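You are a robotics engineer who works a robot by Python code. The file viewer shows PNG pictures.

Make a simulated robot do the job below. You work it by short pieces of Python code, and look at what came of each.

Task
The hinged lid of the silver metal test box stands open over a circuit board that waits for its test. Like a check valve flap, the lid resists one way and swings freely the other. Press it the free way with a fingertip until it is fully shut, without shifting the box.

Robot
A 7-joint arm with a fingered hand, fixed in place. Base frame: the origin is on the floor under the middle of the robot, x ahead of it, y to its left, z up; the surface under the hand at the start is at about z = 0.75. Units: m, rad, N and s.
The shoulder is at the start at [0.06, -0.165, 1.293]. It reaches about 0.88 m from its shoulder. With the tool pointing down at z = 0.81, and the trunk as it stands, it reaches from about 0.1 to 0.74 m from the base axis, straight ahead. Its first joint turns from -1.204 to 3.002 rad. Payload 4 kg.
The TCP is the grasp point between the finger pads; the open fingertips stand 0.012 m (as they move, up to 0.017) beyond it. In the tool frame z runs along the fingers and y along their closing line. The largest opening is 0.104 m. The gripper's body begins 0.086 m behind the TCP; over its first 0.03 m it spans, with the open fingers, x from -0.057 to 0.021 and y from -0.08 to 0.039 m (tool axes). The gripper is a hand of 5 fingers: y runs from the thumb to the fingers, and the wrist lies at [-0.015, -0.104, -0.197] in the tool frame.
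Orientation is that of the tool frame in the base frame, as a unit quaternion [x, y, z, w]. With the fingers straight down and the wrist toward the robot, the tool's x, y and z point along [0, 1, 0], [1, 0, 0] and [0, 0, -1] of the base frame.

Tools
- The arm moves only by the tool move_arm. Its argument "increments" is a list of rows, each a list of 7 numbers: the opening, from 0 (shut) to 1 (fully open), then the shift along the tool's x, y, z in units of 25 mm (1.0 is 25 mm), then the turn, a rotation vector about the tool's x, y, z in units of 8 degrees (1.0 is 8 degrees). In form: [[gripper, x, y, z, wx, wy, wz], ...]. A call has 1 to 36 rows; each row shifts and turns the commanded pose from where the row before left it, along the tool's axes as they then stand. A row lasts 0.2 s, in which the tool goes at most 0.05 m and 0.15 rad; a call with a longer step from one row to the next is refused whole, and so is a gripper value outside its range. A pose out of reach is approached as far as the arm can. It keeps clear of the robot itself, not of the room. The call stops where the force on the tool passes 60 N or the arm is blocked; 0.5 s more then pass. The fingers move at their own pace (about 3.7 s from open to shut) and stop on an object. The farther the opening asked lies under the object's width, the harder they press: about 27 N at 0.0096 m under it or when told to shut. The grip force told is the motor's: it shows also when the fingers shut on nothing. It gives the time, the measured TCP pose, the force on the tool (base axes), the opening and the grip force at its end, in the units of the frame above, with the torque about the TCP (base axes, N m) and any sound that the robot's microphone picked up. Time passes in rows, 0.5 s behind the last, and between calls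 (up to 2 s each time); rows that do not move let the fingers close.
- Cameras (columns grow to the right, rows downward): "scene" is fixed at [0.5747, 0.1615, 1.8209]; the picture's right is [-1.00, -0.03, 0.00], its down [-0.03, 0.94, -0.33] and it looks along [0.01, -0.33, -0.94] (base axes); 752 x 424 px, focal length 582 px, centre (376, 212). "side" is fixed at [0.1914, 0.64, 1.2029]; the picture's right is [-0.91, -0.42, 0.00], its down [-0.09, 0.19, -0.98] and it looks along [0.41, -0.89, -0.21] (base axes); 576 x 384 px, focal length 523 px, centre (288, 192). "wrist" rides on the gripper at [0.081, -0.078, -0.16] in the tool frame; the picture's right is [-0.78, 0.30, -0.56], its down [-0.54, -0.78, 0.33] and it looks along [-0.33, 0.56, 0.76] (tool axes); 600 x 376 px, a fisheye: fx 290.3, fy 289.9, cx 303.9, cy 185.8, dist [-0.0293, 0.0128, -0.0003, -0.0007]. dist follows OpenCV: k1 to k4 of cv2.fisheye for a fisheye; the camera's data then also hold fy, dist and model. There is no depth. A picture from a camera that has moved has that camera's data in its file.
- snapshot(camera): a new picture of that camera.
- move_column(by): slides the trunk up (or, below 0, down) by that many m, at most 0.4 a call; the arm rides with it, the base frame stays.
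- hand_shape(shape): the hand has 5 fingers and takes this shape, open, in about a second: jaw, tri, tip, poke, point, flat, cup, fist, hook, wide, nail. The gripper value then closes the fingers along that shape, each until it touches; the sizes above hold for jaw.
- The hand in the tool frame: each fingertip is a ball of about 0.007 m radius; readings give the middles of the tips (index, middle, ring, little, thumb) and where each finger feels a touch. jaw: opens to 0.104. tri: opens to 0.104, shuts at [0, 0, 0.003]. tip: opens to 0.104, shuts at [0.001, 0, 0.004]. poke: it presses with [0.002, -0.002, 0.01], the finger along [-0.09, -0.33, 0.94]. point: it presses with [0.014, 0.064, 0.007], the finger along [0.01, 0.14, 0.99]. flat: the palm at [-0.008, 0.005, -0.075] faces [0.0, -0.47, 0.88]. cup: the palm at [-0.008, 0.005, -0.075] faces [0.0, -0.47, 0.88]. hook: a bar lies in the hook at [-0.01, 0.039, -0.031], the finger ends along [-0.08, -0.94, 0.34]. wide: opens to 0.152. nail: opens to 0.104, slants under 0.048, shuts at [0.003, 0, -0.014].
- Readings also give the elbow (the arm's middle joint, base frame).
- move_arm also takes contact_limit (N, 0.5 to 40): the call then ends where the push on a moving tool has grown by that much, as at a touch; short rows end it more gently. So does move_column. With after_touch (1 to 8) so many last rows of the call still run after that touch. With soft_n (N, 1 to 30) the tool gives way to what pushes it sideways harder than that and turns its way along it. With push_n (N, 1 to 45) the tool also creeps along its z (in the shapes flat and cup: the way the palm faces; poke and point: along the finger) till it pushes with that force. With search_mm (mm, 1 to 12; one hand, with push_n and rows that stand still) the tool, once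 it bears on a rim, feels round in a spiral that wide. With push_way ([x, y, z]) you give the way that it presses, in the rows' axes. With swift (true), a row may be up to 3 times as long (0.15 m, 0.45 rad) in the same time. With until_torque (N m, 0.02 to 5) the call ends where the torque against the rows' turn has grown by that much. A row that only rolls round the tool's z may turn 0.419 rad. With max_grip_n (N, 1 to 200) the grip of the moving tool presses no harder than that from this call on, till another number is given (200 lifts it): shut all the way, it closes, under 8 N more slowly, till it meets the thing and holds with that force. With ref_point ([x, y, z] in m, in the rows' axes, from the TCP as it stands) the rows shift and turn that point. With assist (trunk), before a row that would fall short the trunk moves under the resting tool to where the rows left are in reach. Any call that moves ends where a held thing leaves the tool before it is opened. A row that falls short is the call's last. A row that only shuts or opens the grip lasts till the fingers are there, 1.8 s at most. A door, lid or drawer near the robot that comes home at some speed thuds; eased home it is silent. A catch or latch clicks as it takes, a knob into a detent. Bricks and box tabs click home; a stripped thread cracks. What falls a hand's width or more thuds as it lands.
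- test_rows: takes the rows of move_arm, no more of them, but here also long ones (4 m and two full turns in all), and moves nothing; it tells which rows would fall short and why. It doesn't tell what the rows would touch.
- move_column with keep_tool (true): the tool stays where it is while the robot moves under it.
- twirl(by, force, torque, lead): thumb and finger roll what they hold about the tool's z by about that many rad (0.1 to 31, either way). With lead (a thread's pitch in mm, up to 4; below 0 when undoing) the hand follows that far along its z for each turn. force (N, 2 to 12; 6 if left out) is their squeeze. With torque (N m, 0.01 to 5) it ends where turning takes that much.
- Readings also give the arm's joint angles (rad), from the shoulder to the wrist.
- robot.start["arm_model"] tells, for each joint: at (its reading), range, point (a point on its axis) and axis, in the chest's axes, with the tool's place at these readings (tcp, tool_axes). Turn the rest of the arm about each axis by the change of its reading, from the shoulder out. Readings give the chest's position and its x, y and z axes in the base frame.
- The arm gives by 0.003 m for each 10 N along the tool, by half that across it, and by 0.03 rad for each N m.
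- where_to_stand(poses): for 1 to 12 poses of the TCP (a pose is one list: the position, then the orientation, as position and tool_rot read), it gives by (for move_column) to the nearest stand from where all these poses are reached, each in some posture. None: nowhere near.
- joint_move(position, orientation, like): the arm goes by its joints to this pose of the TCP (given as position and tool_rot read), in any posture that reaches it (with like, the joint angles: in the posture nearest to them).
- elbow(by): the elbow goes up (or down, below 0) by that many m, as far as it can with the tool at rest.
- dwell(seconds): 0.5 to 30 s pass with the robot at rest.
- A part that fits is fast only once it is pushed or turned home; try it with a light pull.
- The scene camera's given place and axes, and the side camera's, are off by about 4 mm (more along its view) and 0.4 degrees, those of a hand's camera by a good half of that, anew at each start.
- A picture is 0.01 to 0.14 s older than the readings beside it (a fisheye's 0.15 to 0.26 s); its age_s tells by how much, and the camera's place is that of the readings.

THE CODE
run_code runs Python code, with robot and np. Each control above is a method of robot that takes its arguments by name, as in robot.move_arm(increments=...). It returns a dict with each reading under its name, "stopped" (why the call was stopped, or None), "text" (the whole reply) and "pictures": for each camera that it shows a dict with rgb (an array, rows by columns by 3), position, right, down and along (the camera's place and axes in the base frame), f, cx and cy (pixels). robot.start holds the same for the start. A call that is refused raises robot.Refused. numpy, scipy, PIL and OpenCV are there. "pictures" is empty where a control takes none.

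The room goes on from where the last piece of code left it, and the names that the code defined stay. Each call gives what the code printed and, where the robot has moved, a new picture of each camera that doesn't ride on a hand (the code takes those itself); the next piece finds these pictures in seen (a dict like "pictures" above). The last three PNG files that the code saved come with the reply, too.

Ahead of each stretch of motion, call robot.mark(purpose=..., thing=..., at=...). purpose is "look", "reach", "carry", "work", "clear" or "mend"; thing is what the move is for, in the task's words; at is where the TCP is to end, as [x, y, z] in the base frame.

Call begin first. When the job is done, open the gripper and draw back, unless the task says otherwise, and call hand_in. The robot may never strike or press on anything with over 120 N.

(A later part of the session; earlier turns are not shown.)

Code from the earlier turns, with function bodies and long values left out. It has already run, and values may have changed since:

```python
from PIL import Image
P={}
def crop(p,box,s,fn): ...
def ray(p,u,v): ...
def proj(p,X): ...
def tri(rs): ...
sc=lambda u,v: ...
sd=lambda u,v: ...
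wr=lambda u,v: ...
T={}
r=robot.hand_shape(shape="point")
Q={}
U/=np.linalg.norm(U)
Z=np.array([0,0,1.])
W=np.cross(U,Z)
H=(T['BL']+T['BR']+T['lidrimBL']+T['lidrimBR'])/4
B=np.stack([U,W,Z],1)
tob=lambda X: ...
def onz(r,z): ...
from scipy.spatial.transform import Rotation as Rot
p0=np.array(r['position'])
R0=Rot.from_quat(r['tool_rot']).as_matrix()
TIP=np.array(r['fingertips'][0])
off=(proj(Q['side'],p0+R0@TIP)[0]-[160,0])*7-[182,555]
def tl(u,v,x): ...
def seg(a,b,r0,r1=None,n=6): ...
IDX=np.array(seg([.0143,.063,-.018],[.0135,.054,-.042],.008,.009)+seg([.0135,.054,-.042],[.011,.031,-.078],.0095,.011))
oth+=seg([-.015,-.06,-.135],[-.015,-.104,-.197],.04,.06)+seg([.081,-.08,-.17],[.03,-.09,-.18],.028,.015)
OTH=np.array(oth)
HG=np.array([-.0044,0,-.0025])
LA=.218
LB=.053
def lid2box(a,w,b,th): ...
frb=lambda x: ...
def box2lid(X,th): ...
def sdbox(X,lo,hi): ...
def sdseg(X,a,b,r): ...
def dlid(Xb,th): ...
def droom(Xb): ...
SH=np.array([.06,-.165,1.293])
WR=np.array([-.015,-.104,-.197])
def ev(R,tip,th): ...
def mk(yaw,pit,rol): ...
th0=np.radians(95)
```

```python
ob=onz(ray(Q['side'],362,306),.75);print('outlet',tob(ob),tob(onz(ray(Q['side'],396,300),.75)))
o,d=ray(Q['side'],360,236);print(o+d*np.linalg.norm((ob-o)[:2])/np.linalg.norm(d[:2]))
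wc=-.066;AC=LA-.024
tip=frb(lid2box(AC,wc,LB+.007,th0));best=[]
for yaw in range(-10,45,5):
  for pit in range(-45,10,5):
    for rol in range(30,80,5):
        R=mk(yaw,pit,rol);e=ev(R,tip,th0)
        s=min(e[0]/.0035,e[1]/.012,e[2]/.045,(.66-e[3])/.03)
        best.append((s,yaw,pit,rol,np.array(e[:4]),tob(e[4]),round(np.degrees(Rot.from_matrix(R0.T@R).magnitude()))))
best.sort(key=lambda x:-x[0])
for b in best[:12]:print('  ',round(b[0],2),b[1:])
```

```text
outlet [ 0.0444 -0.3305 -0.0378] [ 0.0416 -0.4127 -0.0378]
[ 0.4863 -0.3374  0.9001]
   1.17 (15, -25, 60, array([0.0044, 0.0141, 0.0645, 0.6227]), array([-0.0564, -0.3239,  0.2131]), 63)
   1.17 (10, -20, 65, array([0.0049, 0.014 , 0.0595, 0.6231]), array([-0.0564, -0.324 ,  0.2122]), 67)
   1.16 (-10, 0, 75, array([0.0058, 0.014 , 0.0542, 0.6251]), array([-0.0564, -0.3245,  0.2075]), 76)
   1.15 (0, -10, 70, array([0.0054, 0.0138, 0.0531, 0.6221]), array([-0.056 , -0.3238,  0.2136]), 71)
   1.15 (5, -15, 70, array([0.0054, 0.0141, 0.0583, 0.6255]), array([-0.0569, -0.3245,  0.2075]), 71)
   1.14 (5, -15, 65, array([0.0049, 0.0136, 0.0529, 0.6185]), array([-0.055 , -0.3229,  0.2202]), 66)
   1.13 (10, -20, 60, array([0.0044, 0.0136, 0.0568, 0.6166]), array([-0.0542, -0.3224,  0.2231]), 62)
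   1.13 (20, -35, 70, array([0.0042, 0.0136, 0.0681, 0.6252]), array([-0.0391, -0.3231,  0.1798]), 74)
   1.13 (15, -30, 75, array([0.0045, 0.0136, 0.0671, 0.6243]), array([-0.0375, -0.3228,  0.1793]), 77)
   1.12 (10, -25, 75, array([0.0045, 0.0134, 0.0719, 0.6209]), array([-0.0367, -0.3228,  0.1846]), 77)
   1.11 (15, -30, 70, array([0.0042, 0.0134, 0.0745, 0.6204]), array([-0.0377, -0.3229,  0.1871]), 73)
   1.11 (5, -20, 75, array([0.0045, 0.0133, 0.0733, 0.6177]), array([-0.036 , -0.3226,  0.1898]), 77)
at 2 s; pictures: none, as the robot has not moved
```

```python
from scipy.spatial.transform import Slerp
from math import comb
def droom(Xb):
    return np.min([sdbox(Xb,[-.4,-.7,.33],[-.148,.8,.40]),sdseg(Xb,[-.15,-.2,.342],[-.073,-.2,.345],.008),sdbox(Xb,[0,-.3,-.04],[.22,-.11,.06]),sdbox(Xb,[-.02,-.43,-.04],[.08,-.32,.115])],0)
Rs=mk(15,-25,57);Re=mk(25,0,5)
def sl(Ra,Rb,t): return Slerp([0,1],Rot.from_matrix([Ra,Rb]))(np.clip(t,0,1)).as_matrix()
def bez(C,t): n=len(C)-1;return sum(comb(n,i)*t**i*(1-t)**(n-i)*np.array(c) for i,c in enumerate(C))
sm=lambda t:(lambda x:x*x*(3-2*x))(np.clip(t,0,1))
def rows_of(p,R,poses):
    out=[]
    for tp,Rn in poses:
        pn=tp-Rn@TIP
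        out.append([0.]+list(R.T@(pn-p)/.025)+list(np.degrees(Rot.from_matrix(R.T@Rn).as_rotvec())/8))
        p,R=pn,Rn
    return [[float(x) for x in q] for q in out]
pre=lid2box(AC,wc,LB+.007+.014,th0)
C=[tob(p0+R0@TIP),[.07,-.08,.27],[-.03,-.14,.20],[-.115,-.125,.185],pre]
N=22
app=[(frb(bez(C,sm(i/N))),sl(R0,Rs,sm(i/N/.75))) for i in range(1,N+1)]
for tp,R in app:
    e=ev(R,tp,th0);print(tob(tp),'tip',round(dlid(tob(tp)[None],th0)[0]-.007,4),np.array(e[:4]),tob(e[4]),round(np.linalg.norm(tob(e[4])-[-.073,-.2,.345]),3))
rows=rows_of(p0,R0,app);print(np.abs(np.array(rows)).max(0))
print(robot.test_rows(increments=rows)['text'])
def Rarc(deg): return sl(Rs,Re,sm((92-deg)/85))
def arc(deg,off=0): return frb(lid2box(AC,wc,LB+.007+off,np.radians(deg))),Rarc(deg)
A=[arc(d) for d in np.linspace(95,0,20)]
for d,(tp,R) in zip(np.linspace(95,0,20),A):
    e=ev(R,tp,np.radians(d));n=B@np.array([-np.sin(np.radians(d)),0,np.cos(np.radians(d))])
    print(d,tp,np.array(e[:4]),tob(e[4]),round(np.degrees(np.arcsin(-n@R@np.array([.01,.14,.99])))))
print(robot.test_rows(increments=rows_of(p0,R0,app[1::2]+A))['text'])
```

```text
[0.1038 0.0231 0.4125] tip 0.2188 [0.2309 0.2364 0.2294 0.4771] [ 0.2001 -0.1202  0.6077] 0.387
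[0.1012 0.0159 0.4026] tip 0.21 [0.2216 0.2247 0.217  0.4678] [ 0.1943 -0.1327  0.5954] 0.372
[0.0967 0.0049 0.3875] tip 0.1963 [0.2072 0.2071 0.1983 0.455 ] [ 0.1849 -0.1518  0.5761] 0.35
[ 0.0898 -0.009   0.3685] tip 0.1786 [0.1885 0.1857 0.1753 0.4415] [ 0.1719 -0.1761  0.5509] 0.321
[ 0.0804 -0.0249  0.3469] tip 0.158 [0.1665 0.1628 0.1497 0.4308] [ 0.1553 -0.2037  0.521 ] 0.288
[ 0.0682 -0.0417  0.324 ] tip 0.1343 [0.1419 0.1389 0.1179 0.4259] [ 0.1356 -0.233   0.4877] 0.255
[ 0.0535 -0.0584  0.3011] tip 0.1073 [0.1168 0.1131 0.0879 0.429 ] [ 0.1132 -0.2621  0.4523] 0.224
[ 0.0364 -0.0739  0.2792] tip 0.0795 [0.088  0.0913 0.0656 0.4407] [ 0.0889 -0.2895  0.4159] 0.198
[ 0.0176 -0.0875  0.2591] tip 0.0522 [0.0614 0.0769 0.0573 0.4601] [ 0.0635 -0.3137  0.38  ] 0.181
[-0.0022 -0.0984  0.2414] tip 0.0297 [0.0418 0.0675 0.0611 0.4849] [ 0.0381 -0.3338  0.3457] 0.174
[-0.0219 -0.1063  0.2263] tip 0.0198 [0.0347 0.0588 0.0621 0.5124] [ 0.0136 -0.349   0.3141] 0.175
[-0.0407 -0.1108  0.214 ] tip 0.0218 [0.0349 0.058  0.0698 0.54  ] [-0.0087 -0.3591  0.2861] 0.181
[-0.0576 -0.112   0.2043] tip 0.023 [0.0352 0.059  0.075  0.5655] [-0.0282 -0.3643  0.2625] 0.189
[-0.0718 -0.1102  0.1972] tip 0.0212 [0.0338 0.0576 0.0653 0.5874] [-0.0442 -0.3651  0.2437] 0.196
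[-0.083  -0.1059  0.1921] tip 0.0183 [0.032  0.0536 0.0608 0.6046] [-0.0564 -0.3623  0.2302] 0.199
[-0.0908 -0.0996  0.1886] tip 0.0171 [0.0302 0.0475 0.0562 0.6167] [-0.0647 -0.3567  0.2223] 0.199
[-0.0955 -0.0922  0.1865] tip 0.0166 [0.0277 0.0403 0.0557 0.6238] [-0.0694 -0.3494  0.2196] 0.195
[-0.0974 -0.0845  0.1853] tip 0.0165 [0.0248 0.033  0.0555 0.628 ] [-0.0714 -0.3416  0.2184] 0.19
[-0.0975 -0.0773  0.1847] tip 0.0164 [0.0219 0.0259 0.0549 0.6302] [-0.0715 -0.3344  0.2178] 0.185
[-0.0966 -0.0714  0.1844] tip 0.0155 [0.0197 0.0199 0.0543 0.6312] [-0.0705 -0.3285  0.2175] 0.181
[-0.0955 -0.0674  0.1843] tip 0.0145 [0.0185 0.0158 0.0537 0.6314] [-0.0695 -0.3246  0.2174] 0.178
[-0.095  -0.066   0.1843] tip 0.014 [0.018  0.0144 0.0535 0.6315] [-0.069  -0.3232  0.2174] 0.177
[0.     1.1855 0.4133 0.8306 0.1736 0.6622 0.0129]
every row is in reach
fingertips at the last pose, as now bent (base frame): [[0.763, -0.251, 0.972], [0.685, -0.299, 0.96], [0.684, -0.313, 0.951], [0.684, -0.321, 0.942], [0.725, -0.266, 0.98]]
95.0 [ 0.7546 -0.2429  0.9733] [0.004  0.0139 0.0494 0.6192] [-0.0551 -0.3232  0.2186] 18
90.0 [ 0.7429 -0.231   0.9793] [0.0047 0.0139 0.0514 0.6025] [-0.0385 -0.3231  0.2248] 20
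85.0 [ 0.7308 -0.2188  0.9838] [0.0053 0.0139 0.0574 0.586 ] [-0.0228 -0.3229  0.2323] 23
80.0 [ 0.7185 -0.2064  0.9867] [0.006  0.0139 0.0663 0.5698] [-0.008  -0.3222  0.2413] 25
75.0 [ 0.7061 -0.1939  0.9882] [0.0068 0.0139 0.0759 0.554 ] [ 0.0062 -0.3209  0.2514] 28
70.0 [ 0.6937 -0.1813  0.9881] [0.0076 0.0139 0.0862 0.5385] [ 0.0199 -0.3187  0.2621] 31
65.0 [ 0.6813 -0.1687  0.9865] [0.0084 0.0137 0.0966 0.5235] [ 0.0335 -0.3155  0.2731] 35
60.0 [ 0.669  -0.1563  0.9833] [0.0093 0.0135 0.1046 0.5091] [ 0.0474 -0.3111  0.2838] 39
55.0 [ 0.657  -0.1442  0.9786] [0.0102 0.0136 0.1069 0.4955] [ 0.0616 -0.3053  0.2938] 43
50.0 [ 0.6453 -0.1324  0.9725] [0.0111 0.014  0.1082 0.4828] [ 0.0763 -0.2984  0.3026] 47
45.0 [ 0.634  -0.121   0.9649] [0.0119 0.0147 0.1083 0.4714] [ 0.0915 -0.2904  0.3095] 51
40.0 [ 0.6233 -0.1101  0.9559] [0.0126 0.0158 0.1059 0.4613] [ 0.1071 -0.2818  0.3142] 55
35.0 [ 0.6131 -0.0999  0.9457] [0.0133 0.0171 0.1015 0.4529] [ 0.1228 -0.2729  0.3163] 59
30.0 [ 0.6036 -0.0903  0.9342] [0.0139 0.0186 0.0954 0.4464] [ 0.1383 -0.2642  0.3156] 63
25.0 [ 0.5948 -0.0814  0.9216] [0.0144 0.0203 0.0863 0.4418] [ 0.1531 -0.2562  0.3119] 67
20.0 [ 0.5869 -0.0734  0.908 ] [0.0148 0.0219 0.0749 0.4394] [ 0.1667 -0.2494  0.3051] 71
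15.0 [ 0.5798 -0.0662  0.8934] [0.0152 0.0235 0.0619 0.439 ] [ 0.1787 -0.2444  0.2953] 75
10.0 [ 0.5736 -0.06    0.8781] [0.0154 0.0249 0.0474 0.4407] [ 0.1887 -0.2415  0.2825] 78
5.0 [ 0.5684 -0.0547  0.862 ] [0.0155 0.0261 0.0315 0.4445] [ 0.1963 -0.241   0.2668] 80
0.0 [ 0.5642 -0.0505  0.8453] [0.0155 0.0272 0.0148 0.4502] [ 0.2022 -0.241   0.2501] 80
every row is in reach
fingertips at the last pose, as now bent (base frame): [[0.563, -0.05, 0.845], [0.509, -0.107, 0.894], [0.514, -0.122, 0.9], [0.518, -0.133, 0.901], [0.533, -0.062, 0.87]]
at 2 s; pictures: scene, side
```

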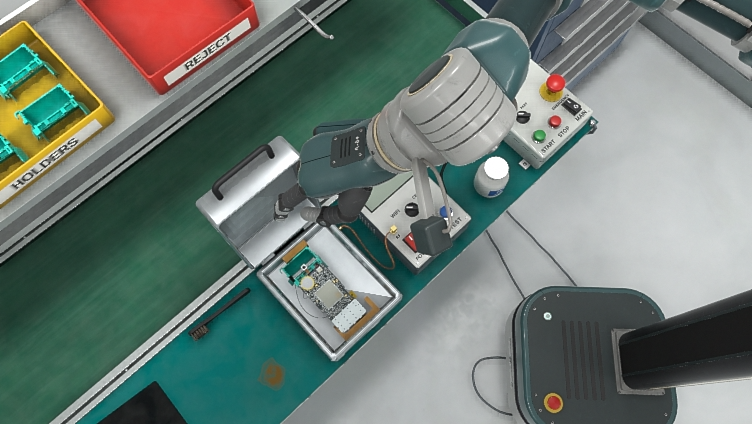

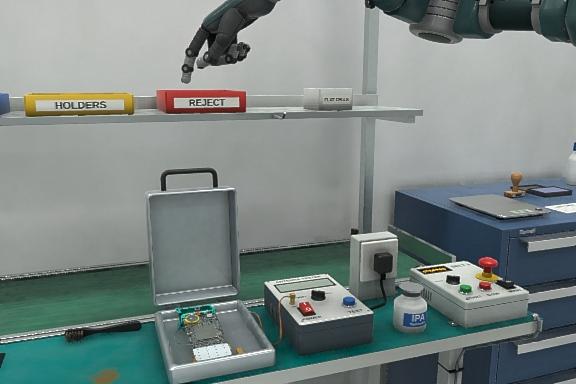

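```python
C=[tob(p0+R0@TIP),[.075,-.08,.27],[-.02,-.155,.20],[-.125,-.135,.185],pre]
N=24
app=[(frb(bez(C,sm(i/N))),sl(R0,Rs,sm(i/N/.75))) for i in range(1,N+1)]
print(np.min([[dlid(tob(tp)[None],th0)[0]-.007,*ev(R,tp,th0)[:3]] for tp,R in app[:-2]],0))
robot.mark(purpose="reach",thing="lid of the silver metal test box",at=[float(x) for x in app[-1][0]-Rs@TIP])
r=robot.move_arm(increments=rows_of(p0,R0,app))
print(r['text'])
def st(r):
    p=np.array(r['position']);R=Rot.from_quat(r['tool_rot']).as_matrix();return p,R
p,R=st(r);print('tip box',tob(p+R@np.array(r['fingertips'][0])),pre)
def shots():
    S={c:robot.snapshot(camera=c)['pictures'][c] for c in ['scene','side','wrist']}
    crop(S['scene'],(180,80,440,380),4,'a.png');crop(S['side'],(120,130,400,384),4,'b.png');crop(S['wrist'],(0,0,600,376),2,'c.png');return S
S=shots()
```

```text
[0.016  0.0203 0.02   0.0545]
t: 8.6
position: [0.7017, -0.2505, 0.9443]
tool_rot: [0.606, 0.617, 0.433, -0.254]
wrist_force: [-0.7, -0.2, -0.1]
torque: [-0.04, -0.04, -0.04]
width: 0.0
grasp_force: 0.0
shape: point
fingertips: [[0.0145, 0.0628, -0.0006], [-0.0108, -0.0071, -0.0581], [-0.0248, -0.0089, -0.0628], [-0.037, -0.0105, -0.0676], [0.0185, 0.0312, -0.0262]]
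joint angles: [1.3, 0.73, -2.215, 0.796, -2.236, -0.777, -1.295]
elbow: [0.311, -0.3791, 1.2123]
joints allow a turn about the tool's z of: [0.698, -0.349]
trunk travel left (down, up): [-0.788, 0.122]
chest position: [0.004, -0.0047, 1.2932]
chest axes: [[1.0, 0.0, -0.003], [0.0, 1.0, 0.0034], [0.003, -0.0034, 1.0]]
tip box [-0.0904 -0.0671  0.1832] [-0.095  -0.066   0.1843]
at 9 s; pictures: scene, side, a.png, b.png, c.png
```

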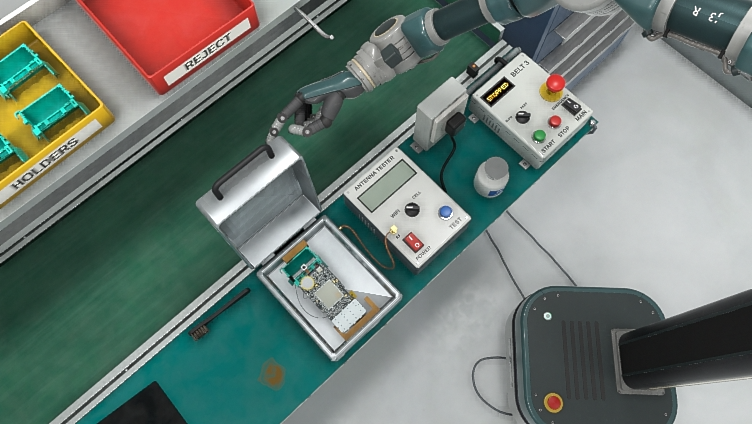

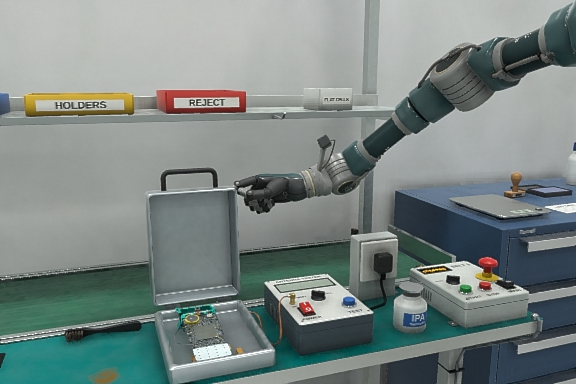

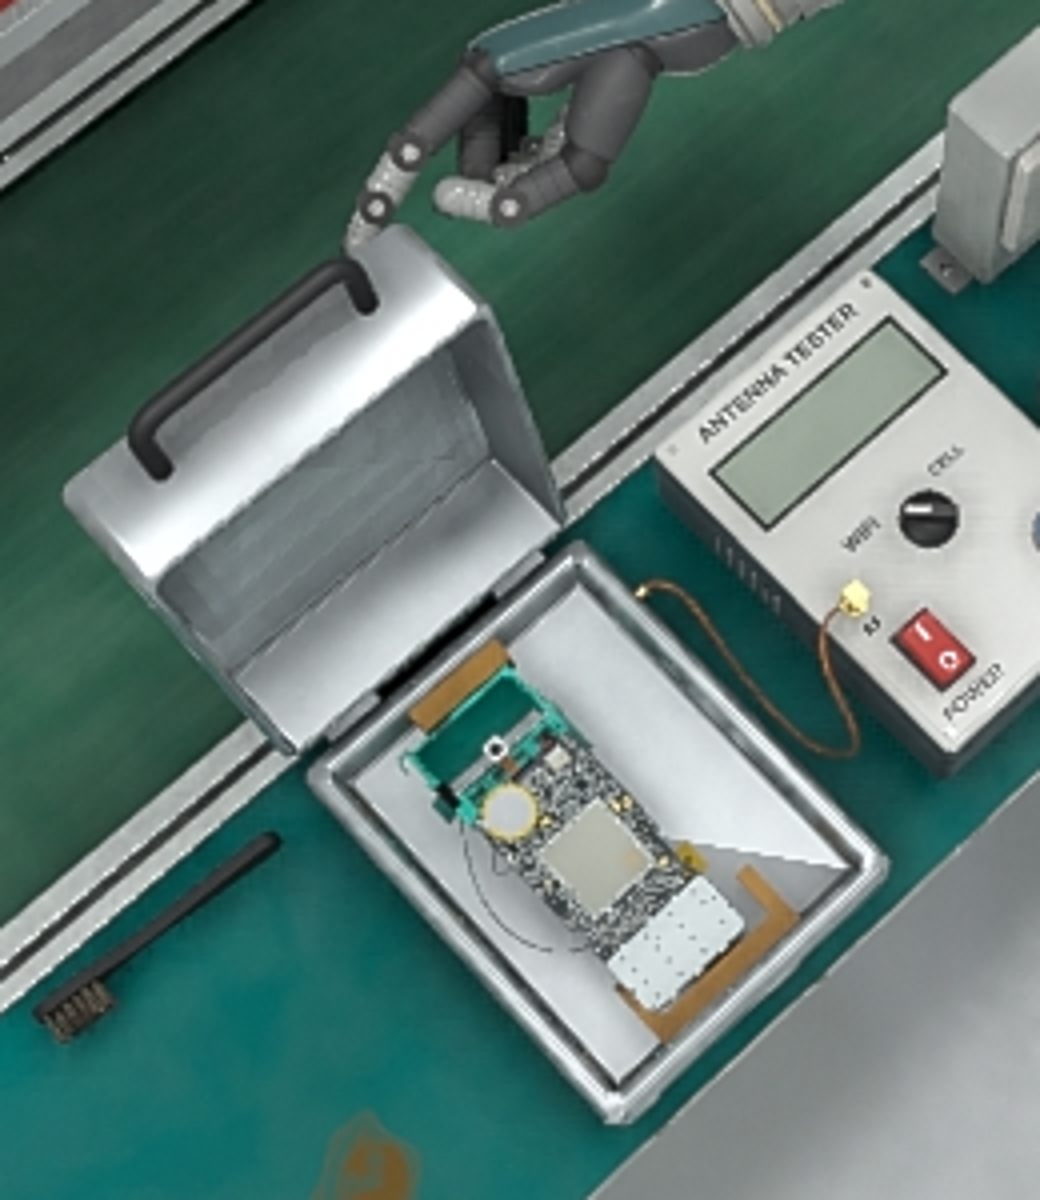

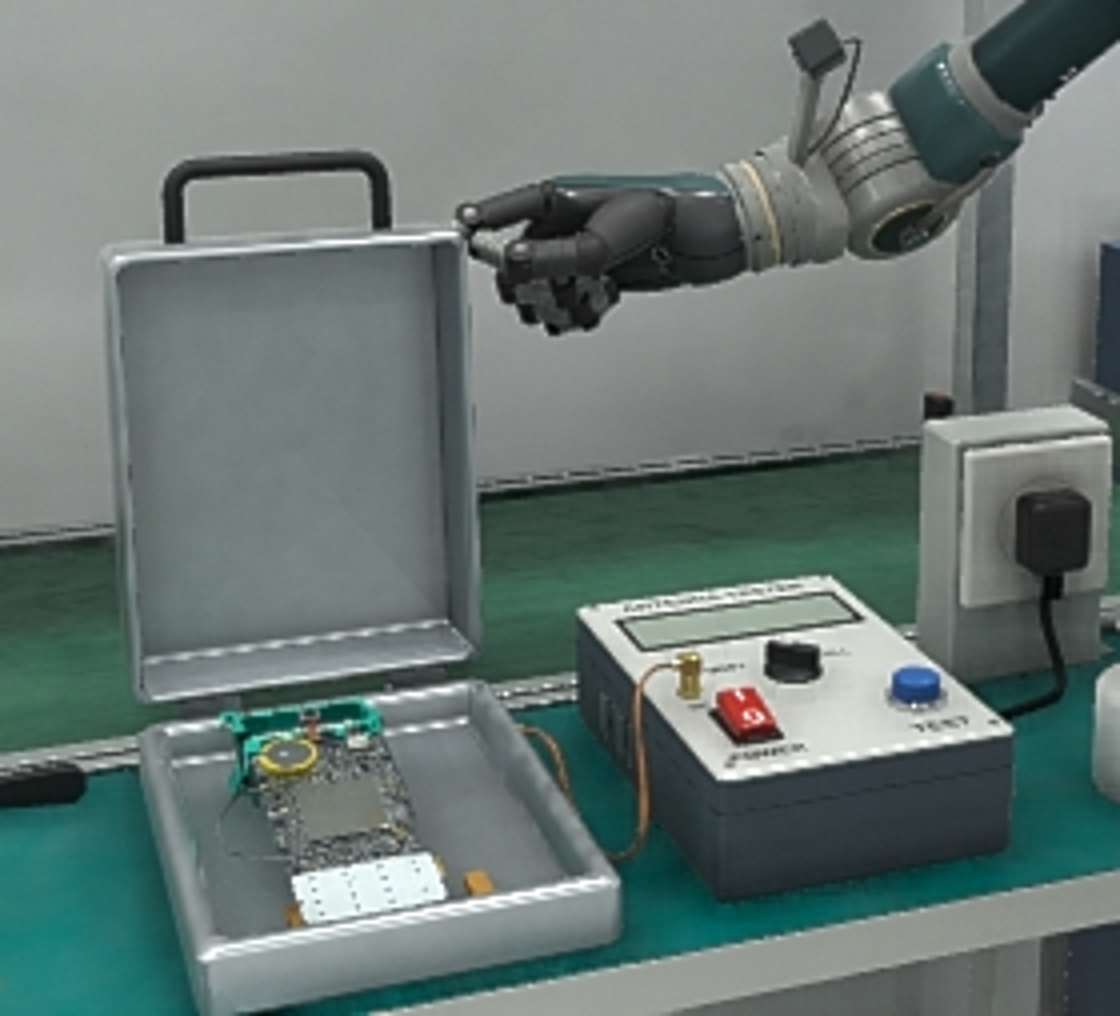

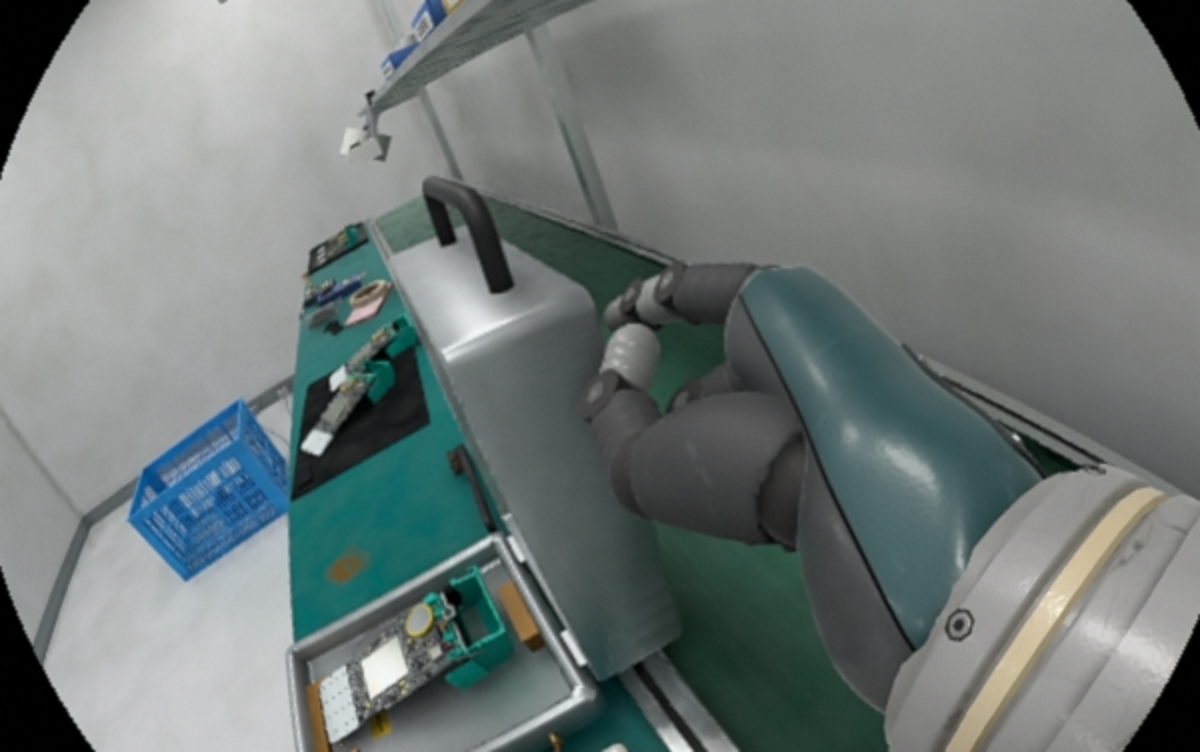

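```python
TIP=np.array(r['fingertips'][0])
p,R=st(r)
degs=np.arange(96.6,54.9,-1.3)
A=[arc(d) for d in degs]
robot.mark(purpose="work",thing="lid of the silver metal test box",at=[float(x) for x in A[-1][0]-A[-1][1]@TIP])
r=robot.move_arm(increments=rows_of(p,R,A),contact_limit=5)
print(r['text'])
p,R=st(r);tb=tob(p+R@np.array(r['fingertips'][0]));print('tip box',tb,tob(A[-1][0]),degs[-1])
S=shots()
```

```text
t: 15.6
position: [0.6002, -0.1641, 0.96]
tool_rot: [0.596, 0.732, 0.28, -0.172]
wrist_force: [1.6, -1.7, 1.4]
torque: [0.04, -0.06, -0.12]
width: 0.0
grasp_force: 0.1
shape: point
fingertips: [[0.0147, 0.0623, -0.0005], [-0.0108, -0.0071, -0.0581], [-0.0248, -0.0089, -0.0628], [-0.037, -0.0105, -0.0676], [0.0185, 0.0312, -0.0262]]
touch: [[0.015, 0.0584, 0.0037], -, -, -, -]
joint angles: [1.541, 0.986, -2.178, 1.585, -2.335, -0.136, -1.726]
elbow: [0.2597, -0.4383, 1.2767]
joints allow a turn about the tool's z of: [3.491, -1.92]
trunk travel left (down, up): [-0.788, 0.122]
chest position: [0.0025, -0.0057, 1.2936]
chest axes: [[1.0, -0.0001, -0.0025], [0.0001, 1.0, 0.0036], [0.0025, -0.0036, 1.0]]
tip box [ 0.0572 -0.0662  0.194 ] [ 0.0577 -0.066   0.1908] 55.000000000000085
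at 16 s; pictures: scene, side, a.png, b.png, c.png
```

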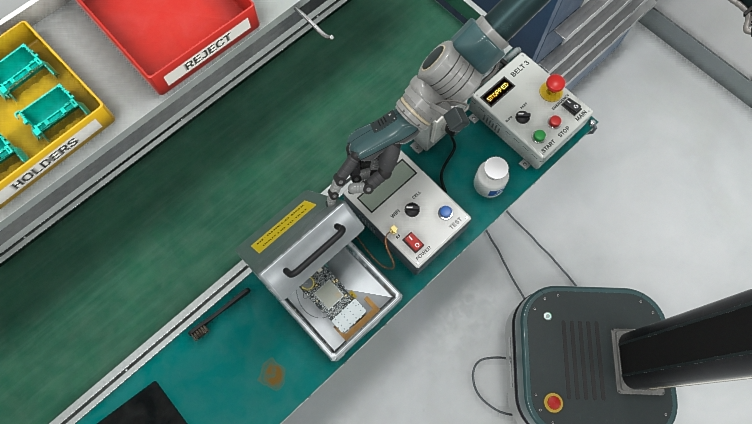

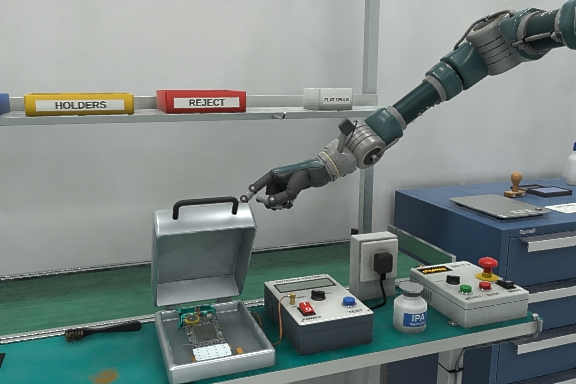

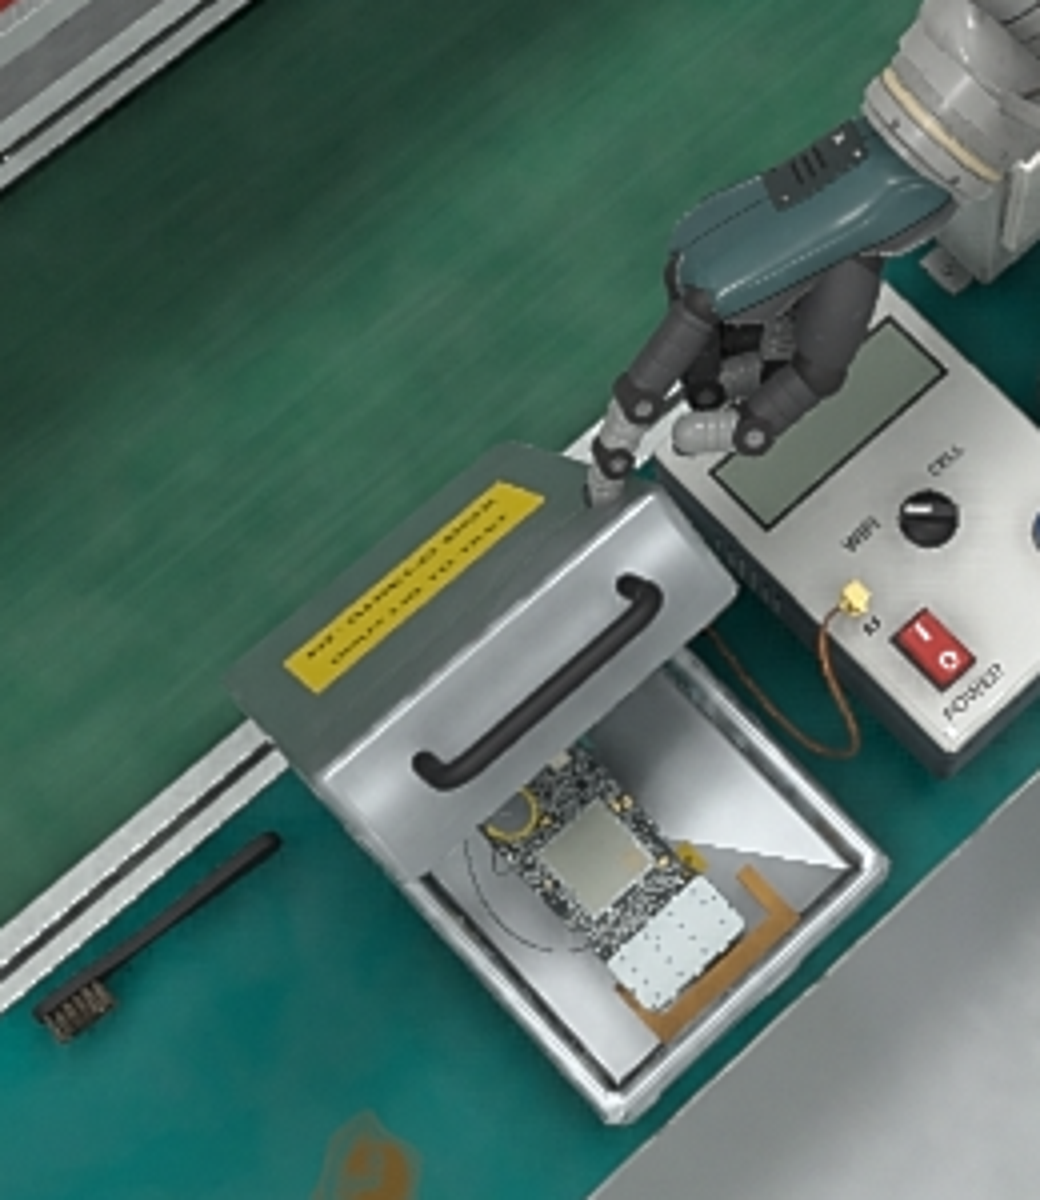

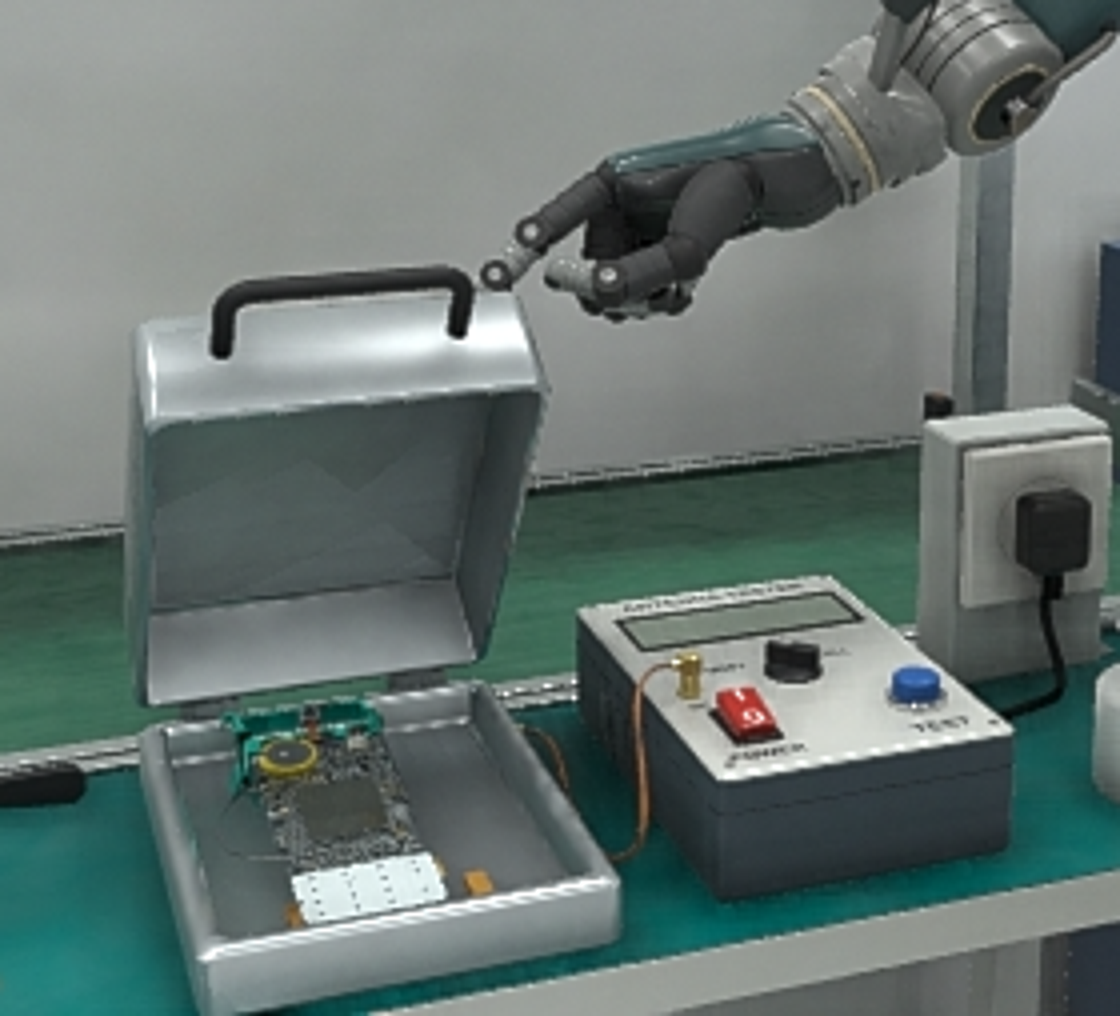

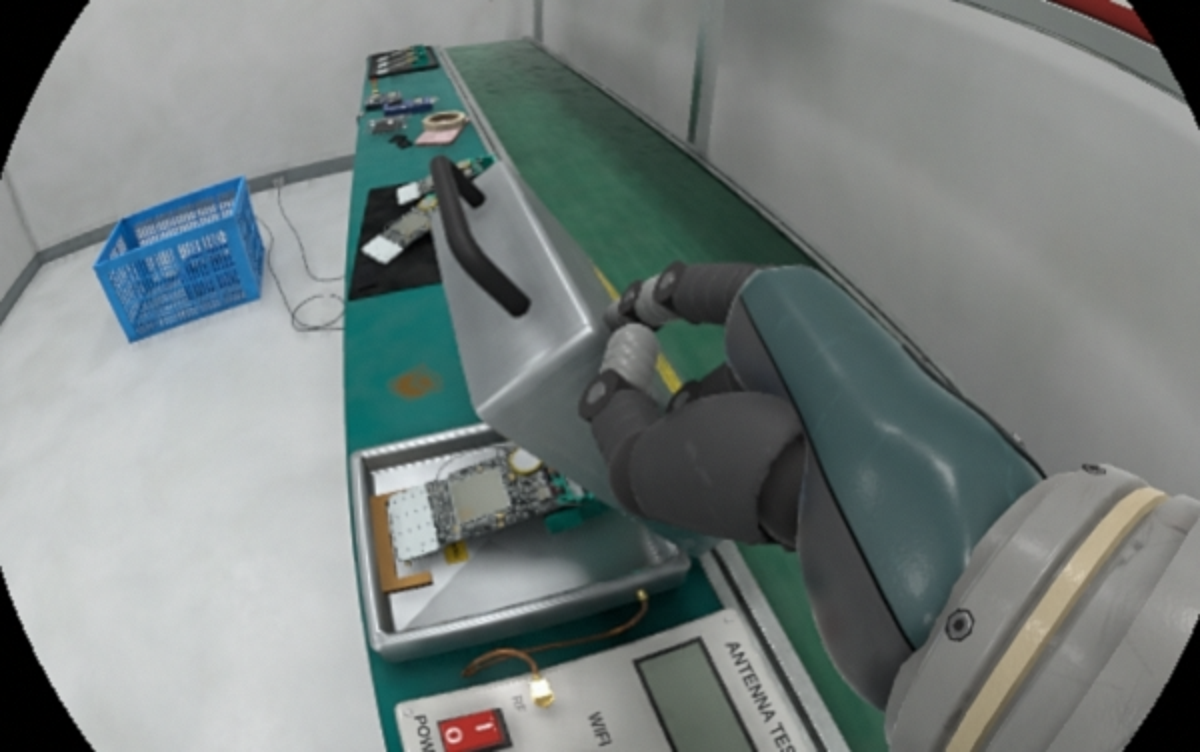

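```python
p,R=st(r)
degs=np.r_[np.linspace(53,4,27),np.linspace(3.2,-2.4,9)]
A=[arc(d) for d in degs]
robot.mark(purpose="work",thing="lid of the silver metal test box",at=[float(x) for x in arc(0)[0]-arc(0)[1]@TIP])
r=robot.move_arm(increments=rows_of(p,R,A),contact_limit=6)
print(r['text'])
p,R=st(r);tb=tob(p+R@np.array(r['fingertips'][0]));print('tip box',tb,tob(arc(0)[0]))
S=shots()
```

```text
t: 24.3
position: [0.5135, -0.0902, 0.8414]
tool_rot: [0.537, 0.842, 0.026, -0.034]
wrist_force: [-0.2, -0.5, 2.0]
torque: [0.08, -0.13, -0.02]
width: 0.0
grasp_force: 0.0
shape: point
fingertips: [[0.0147, 0.0623, -0.0005], [-0.0108, -0.0071, -0.0581], [-0.0248, -0.0089, -0.0628], [-0.037, -0.0105, -0.0676], [0.0185, 0.0312, -0.0262]]
touch: [[0.014, 0.0619, 0.0062], -, -, -, -]
joint angles: [1.288, 0.791, -2.014, 1.772, -2.667, 0.545, -1.873]
elbow: [0.2967, -0.3943, 1.2147]
joints allow a turn about the tool's z of: [6.283, -0.524]
trunk travel left (down, up): [-0.789, 0.121]
chest position: [0.0015, -0.0033, 1.2946]
chest axes: [[1.0, 0.0002, -0.0022], [-0.0002, 1.0, 0.0026], [0.0022, -0.0026, 1.0]]
heard: click
stopped in row 36: the force on the tool changed by as much as was asked; the commanded pose now lies on the row's line, as far along as the tool got
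tip box [ 0.1897 -0.0665  0.0558] [ 0.1896 -0.066   0.0575]
at 24 s; pictures: scene, side, a.png, b.png, c.png
```

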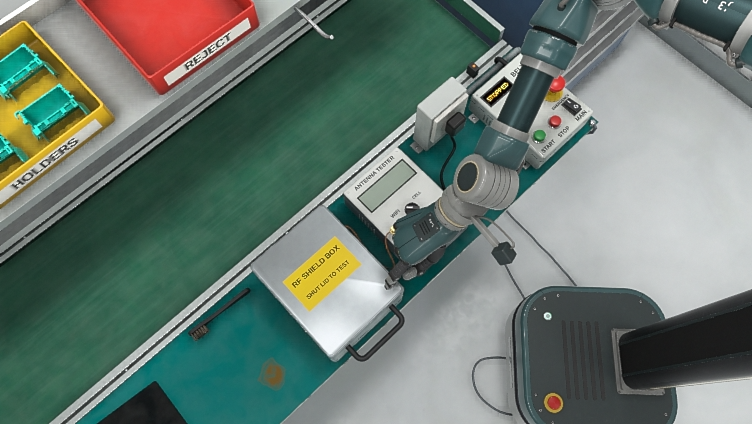

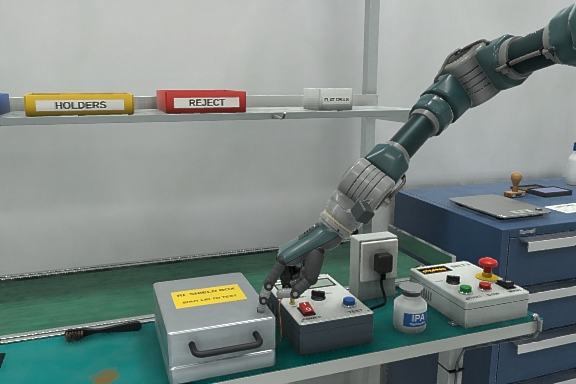

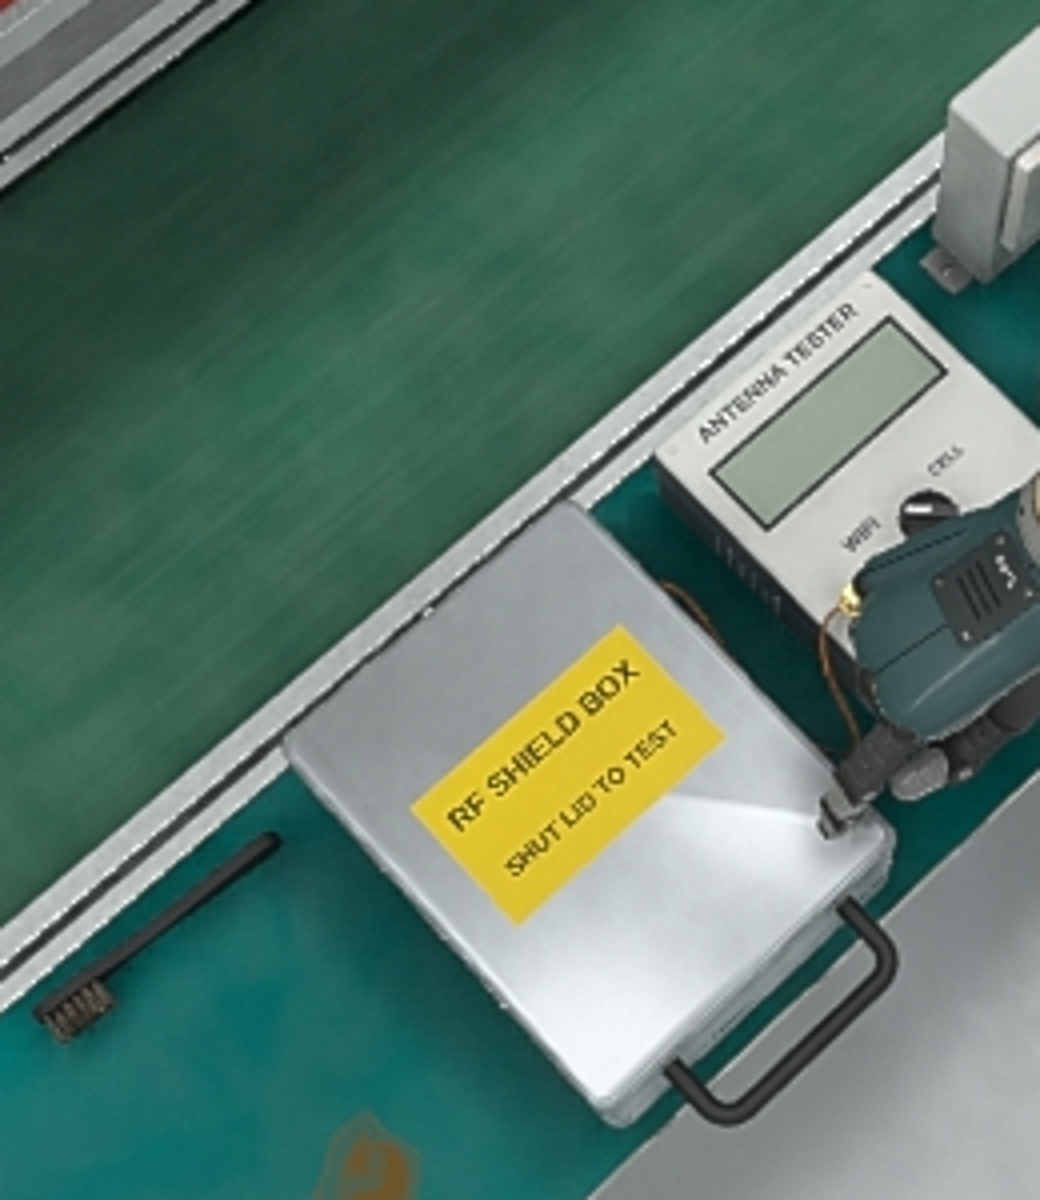

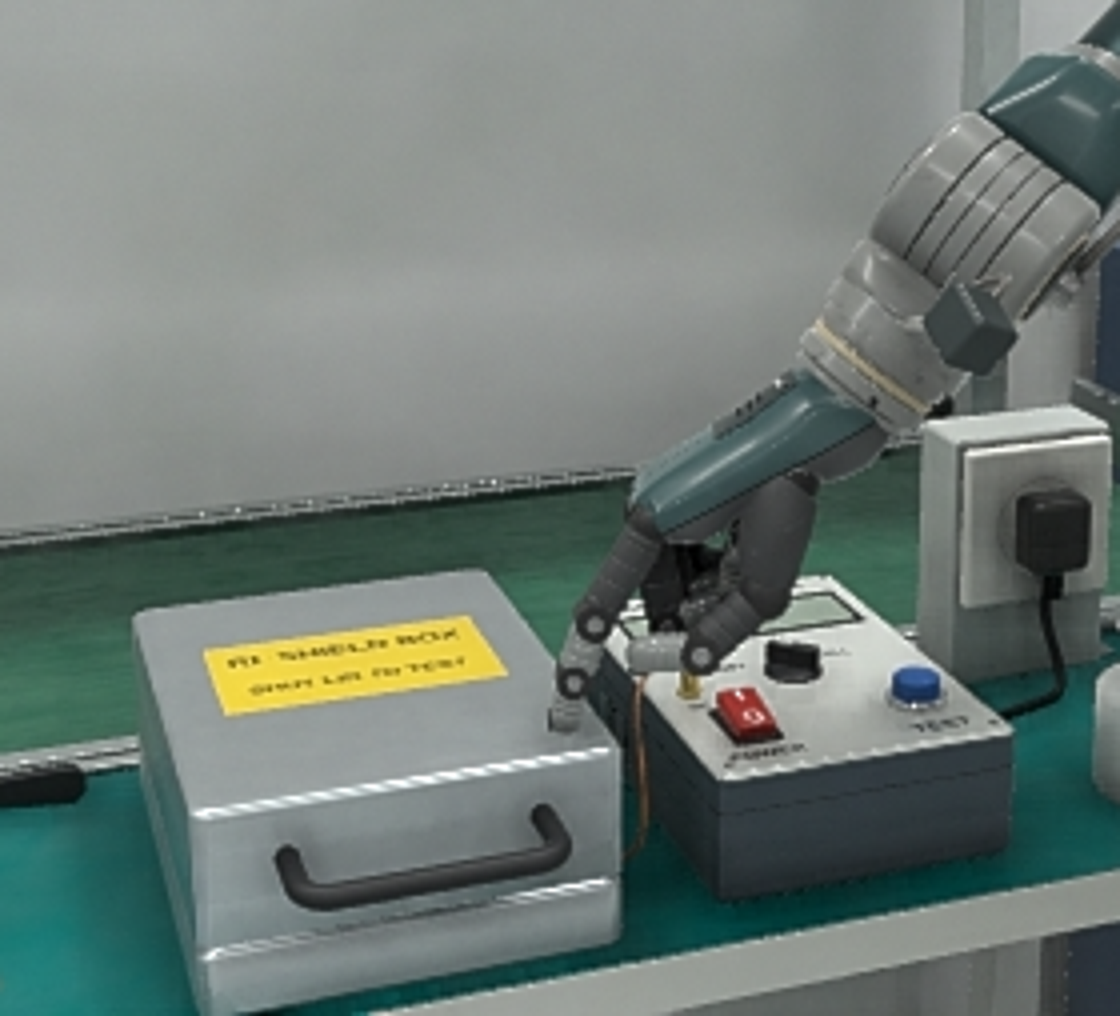

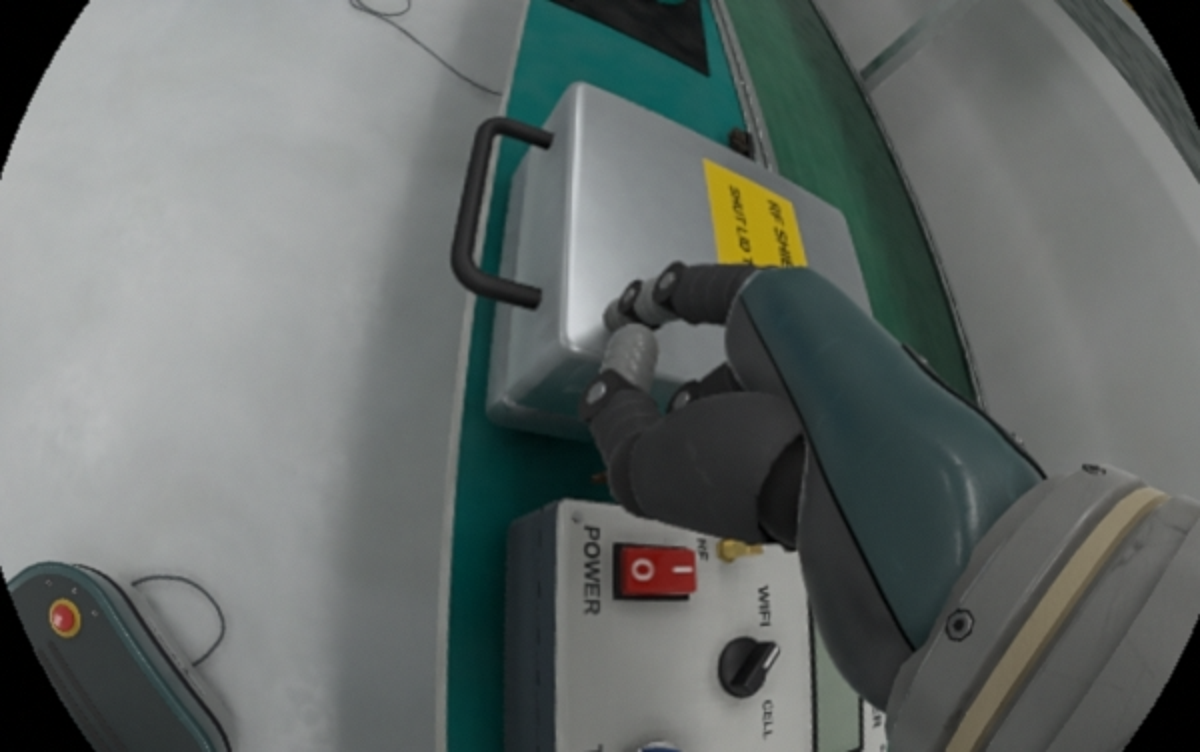

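```python
p,R=st(r);t0=p+R@TIP
N=9
A=[(t0+bez([[0,0,0],[0,0,.08],[-.03,-.01,.15]],sm(i/N)),R) for i in range(1,N+1)]
rows=rows_of(p,R,A)
for q in rows[2:]:q[0]=1.
robot.mark(purpose="clear",thing="lid of the silver metal test box",at=[float(x) for x in A[-1][0]-R@TIP])
r=robot.move_arm(increments=rows);print(r['text'])
S={c:robot.snapshot(camera=c)['pictures'][c] for c in ['scene','side','wrist']}
def pair(c,box,s,fn):
    ims=[Image.fromarray(X[c]['rgb']).crop(box) for X in(P,S)]
    im=Image.fromarray(np.hstack([np.array(i) for i in ims]));im.resize((im.width*s,im.height*s),Image.BICUBIC).save(fn)
pair('scene',(235,190,420,375),4,'a.png');pair('side',(140,260,290,384),5,'b.png');crop(S['wrist'],(0,0,600,376),2,'c.png')
```

```text
t: 26.8
position: [0.4835, -0.1004, 0.9922]
tool_rot: [0.537, 0.842, 0.021, -0.038]
wrist_force: [-1.0, 0.3, -0.4]
torque: [-0.02, -0.03, 0.0]
width: 0.0
grasp_force: 0.0
shape: point
fingertips: [[0.0139, 0.0627, -0.0002], [-0.0108, -0.0071, -0.0581], [-0.0248, -0.0089, -0.0628], [-0.037, -0.0105, -0.0676], [0.0185, 0.0312, -0.0262]]
joint angles: [1.686, 0.965, -2.07, 2.124, -2.297, 0.726, -2.04]
elbow: [0.2681, -0.4349, 1.3089]
joints allow a turn about the tool's z of: [5.585, -0.349]
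trunk travel left (down, up): [-0.789, 0.121]
chest position: [0.0022, -0.004, 1.2951]
chest axes: [[1.0, 0.0, -0.0023], [0.0, 1.0, 0.0028], [0.0023, -0.0028, 1.0]]
at 27 s; pictures: scene, side, a.png, b.png, c.png
```

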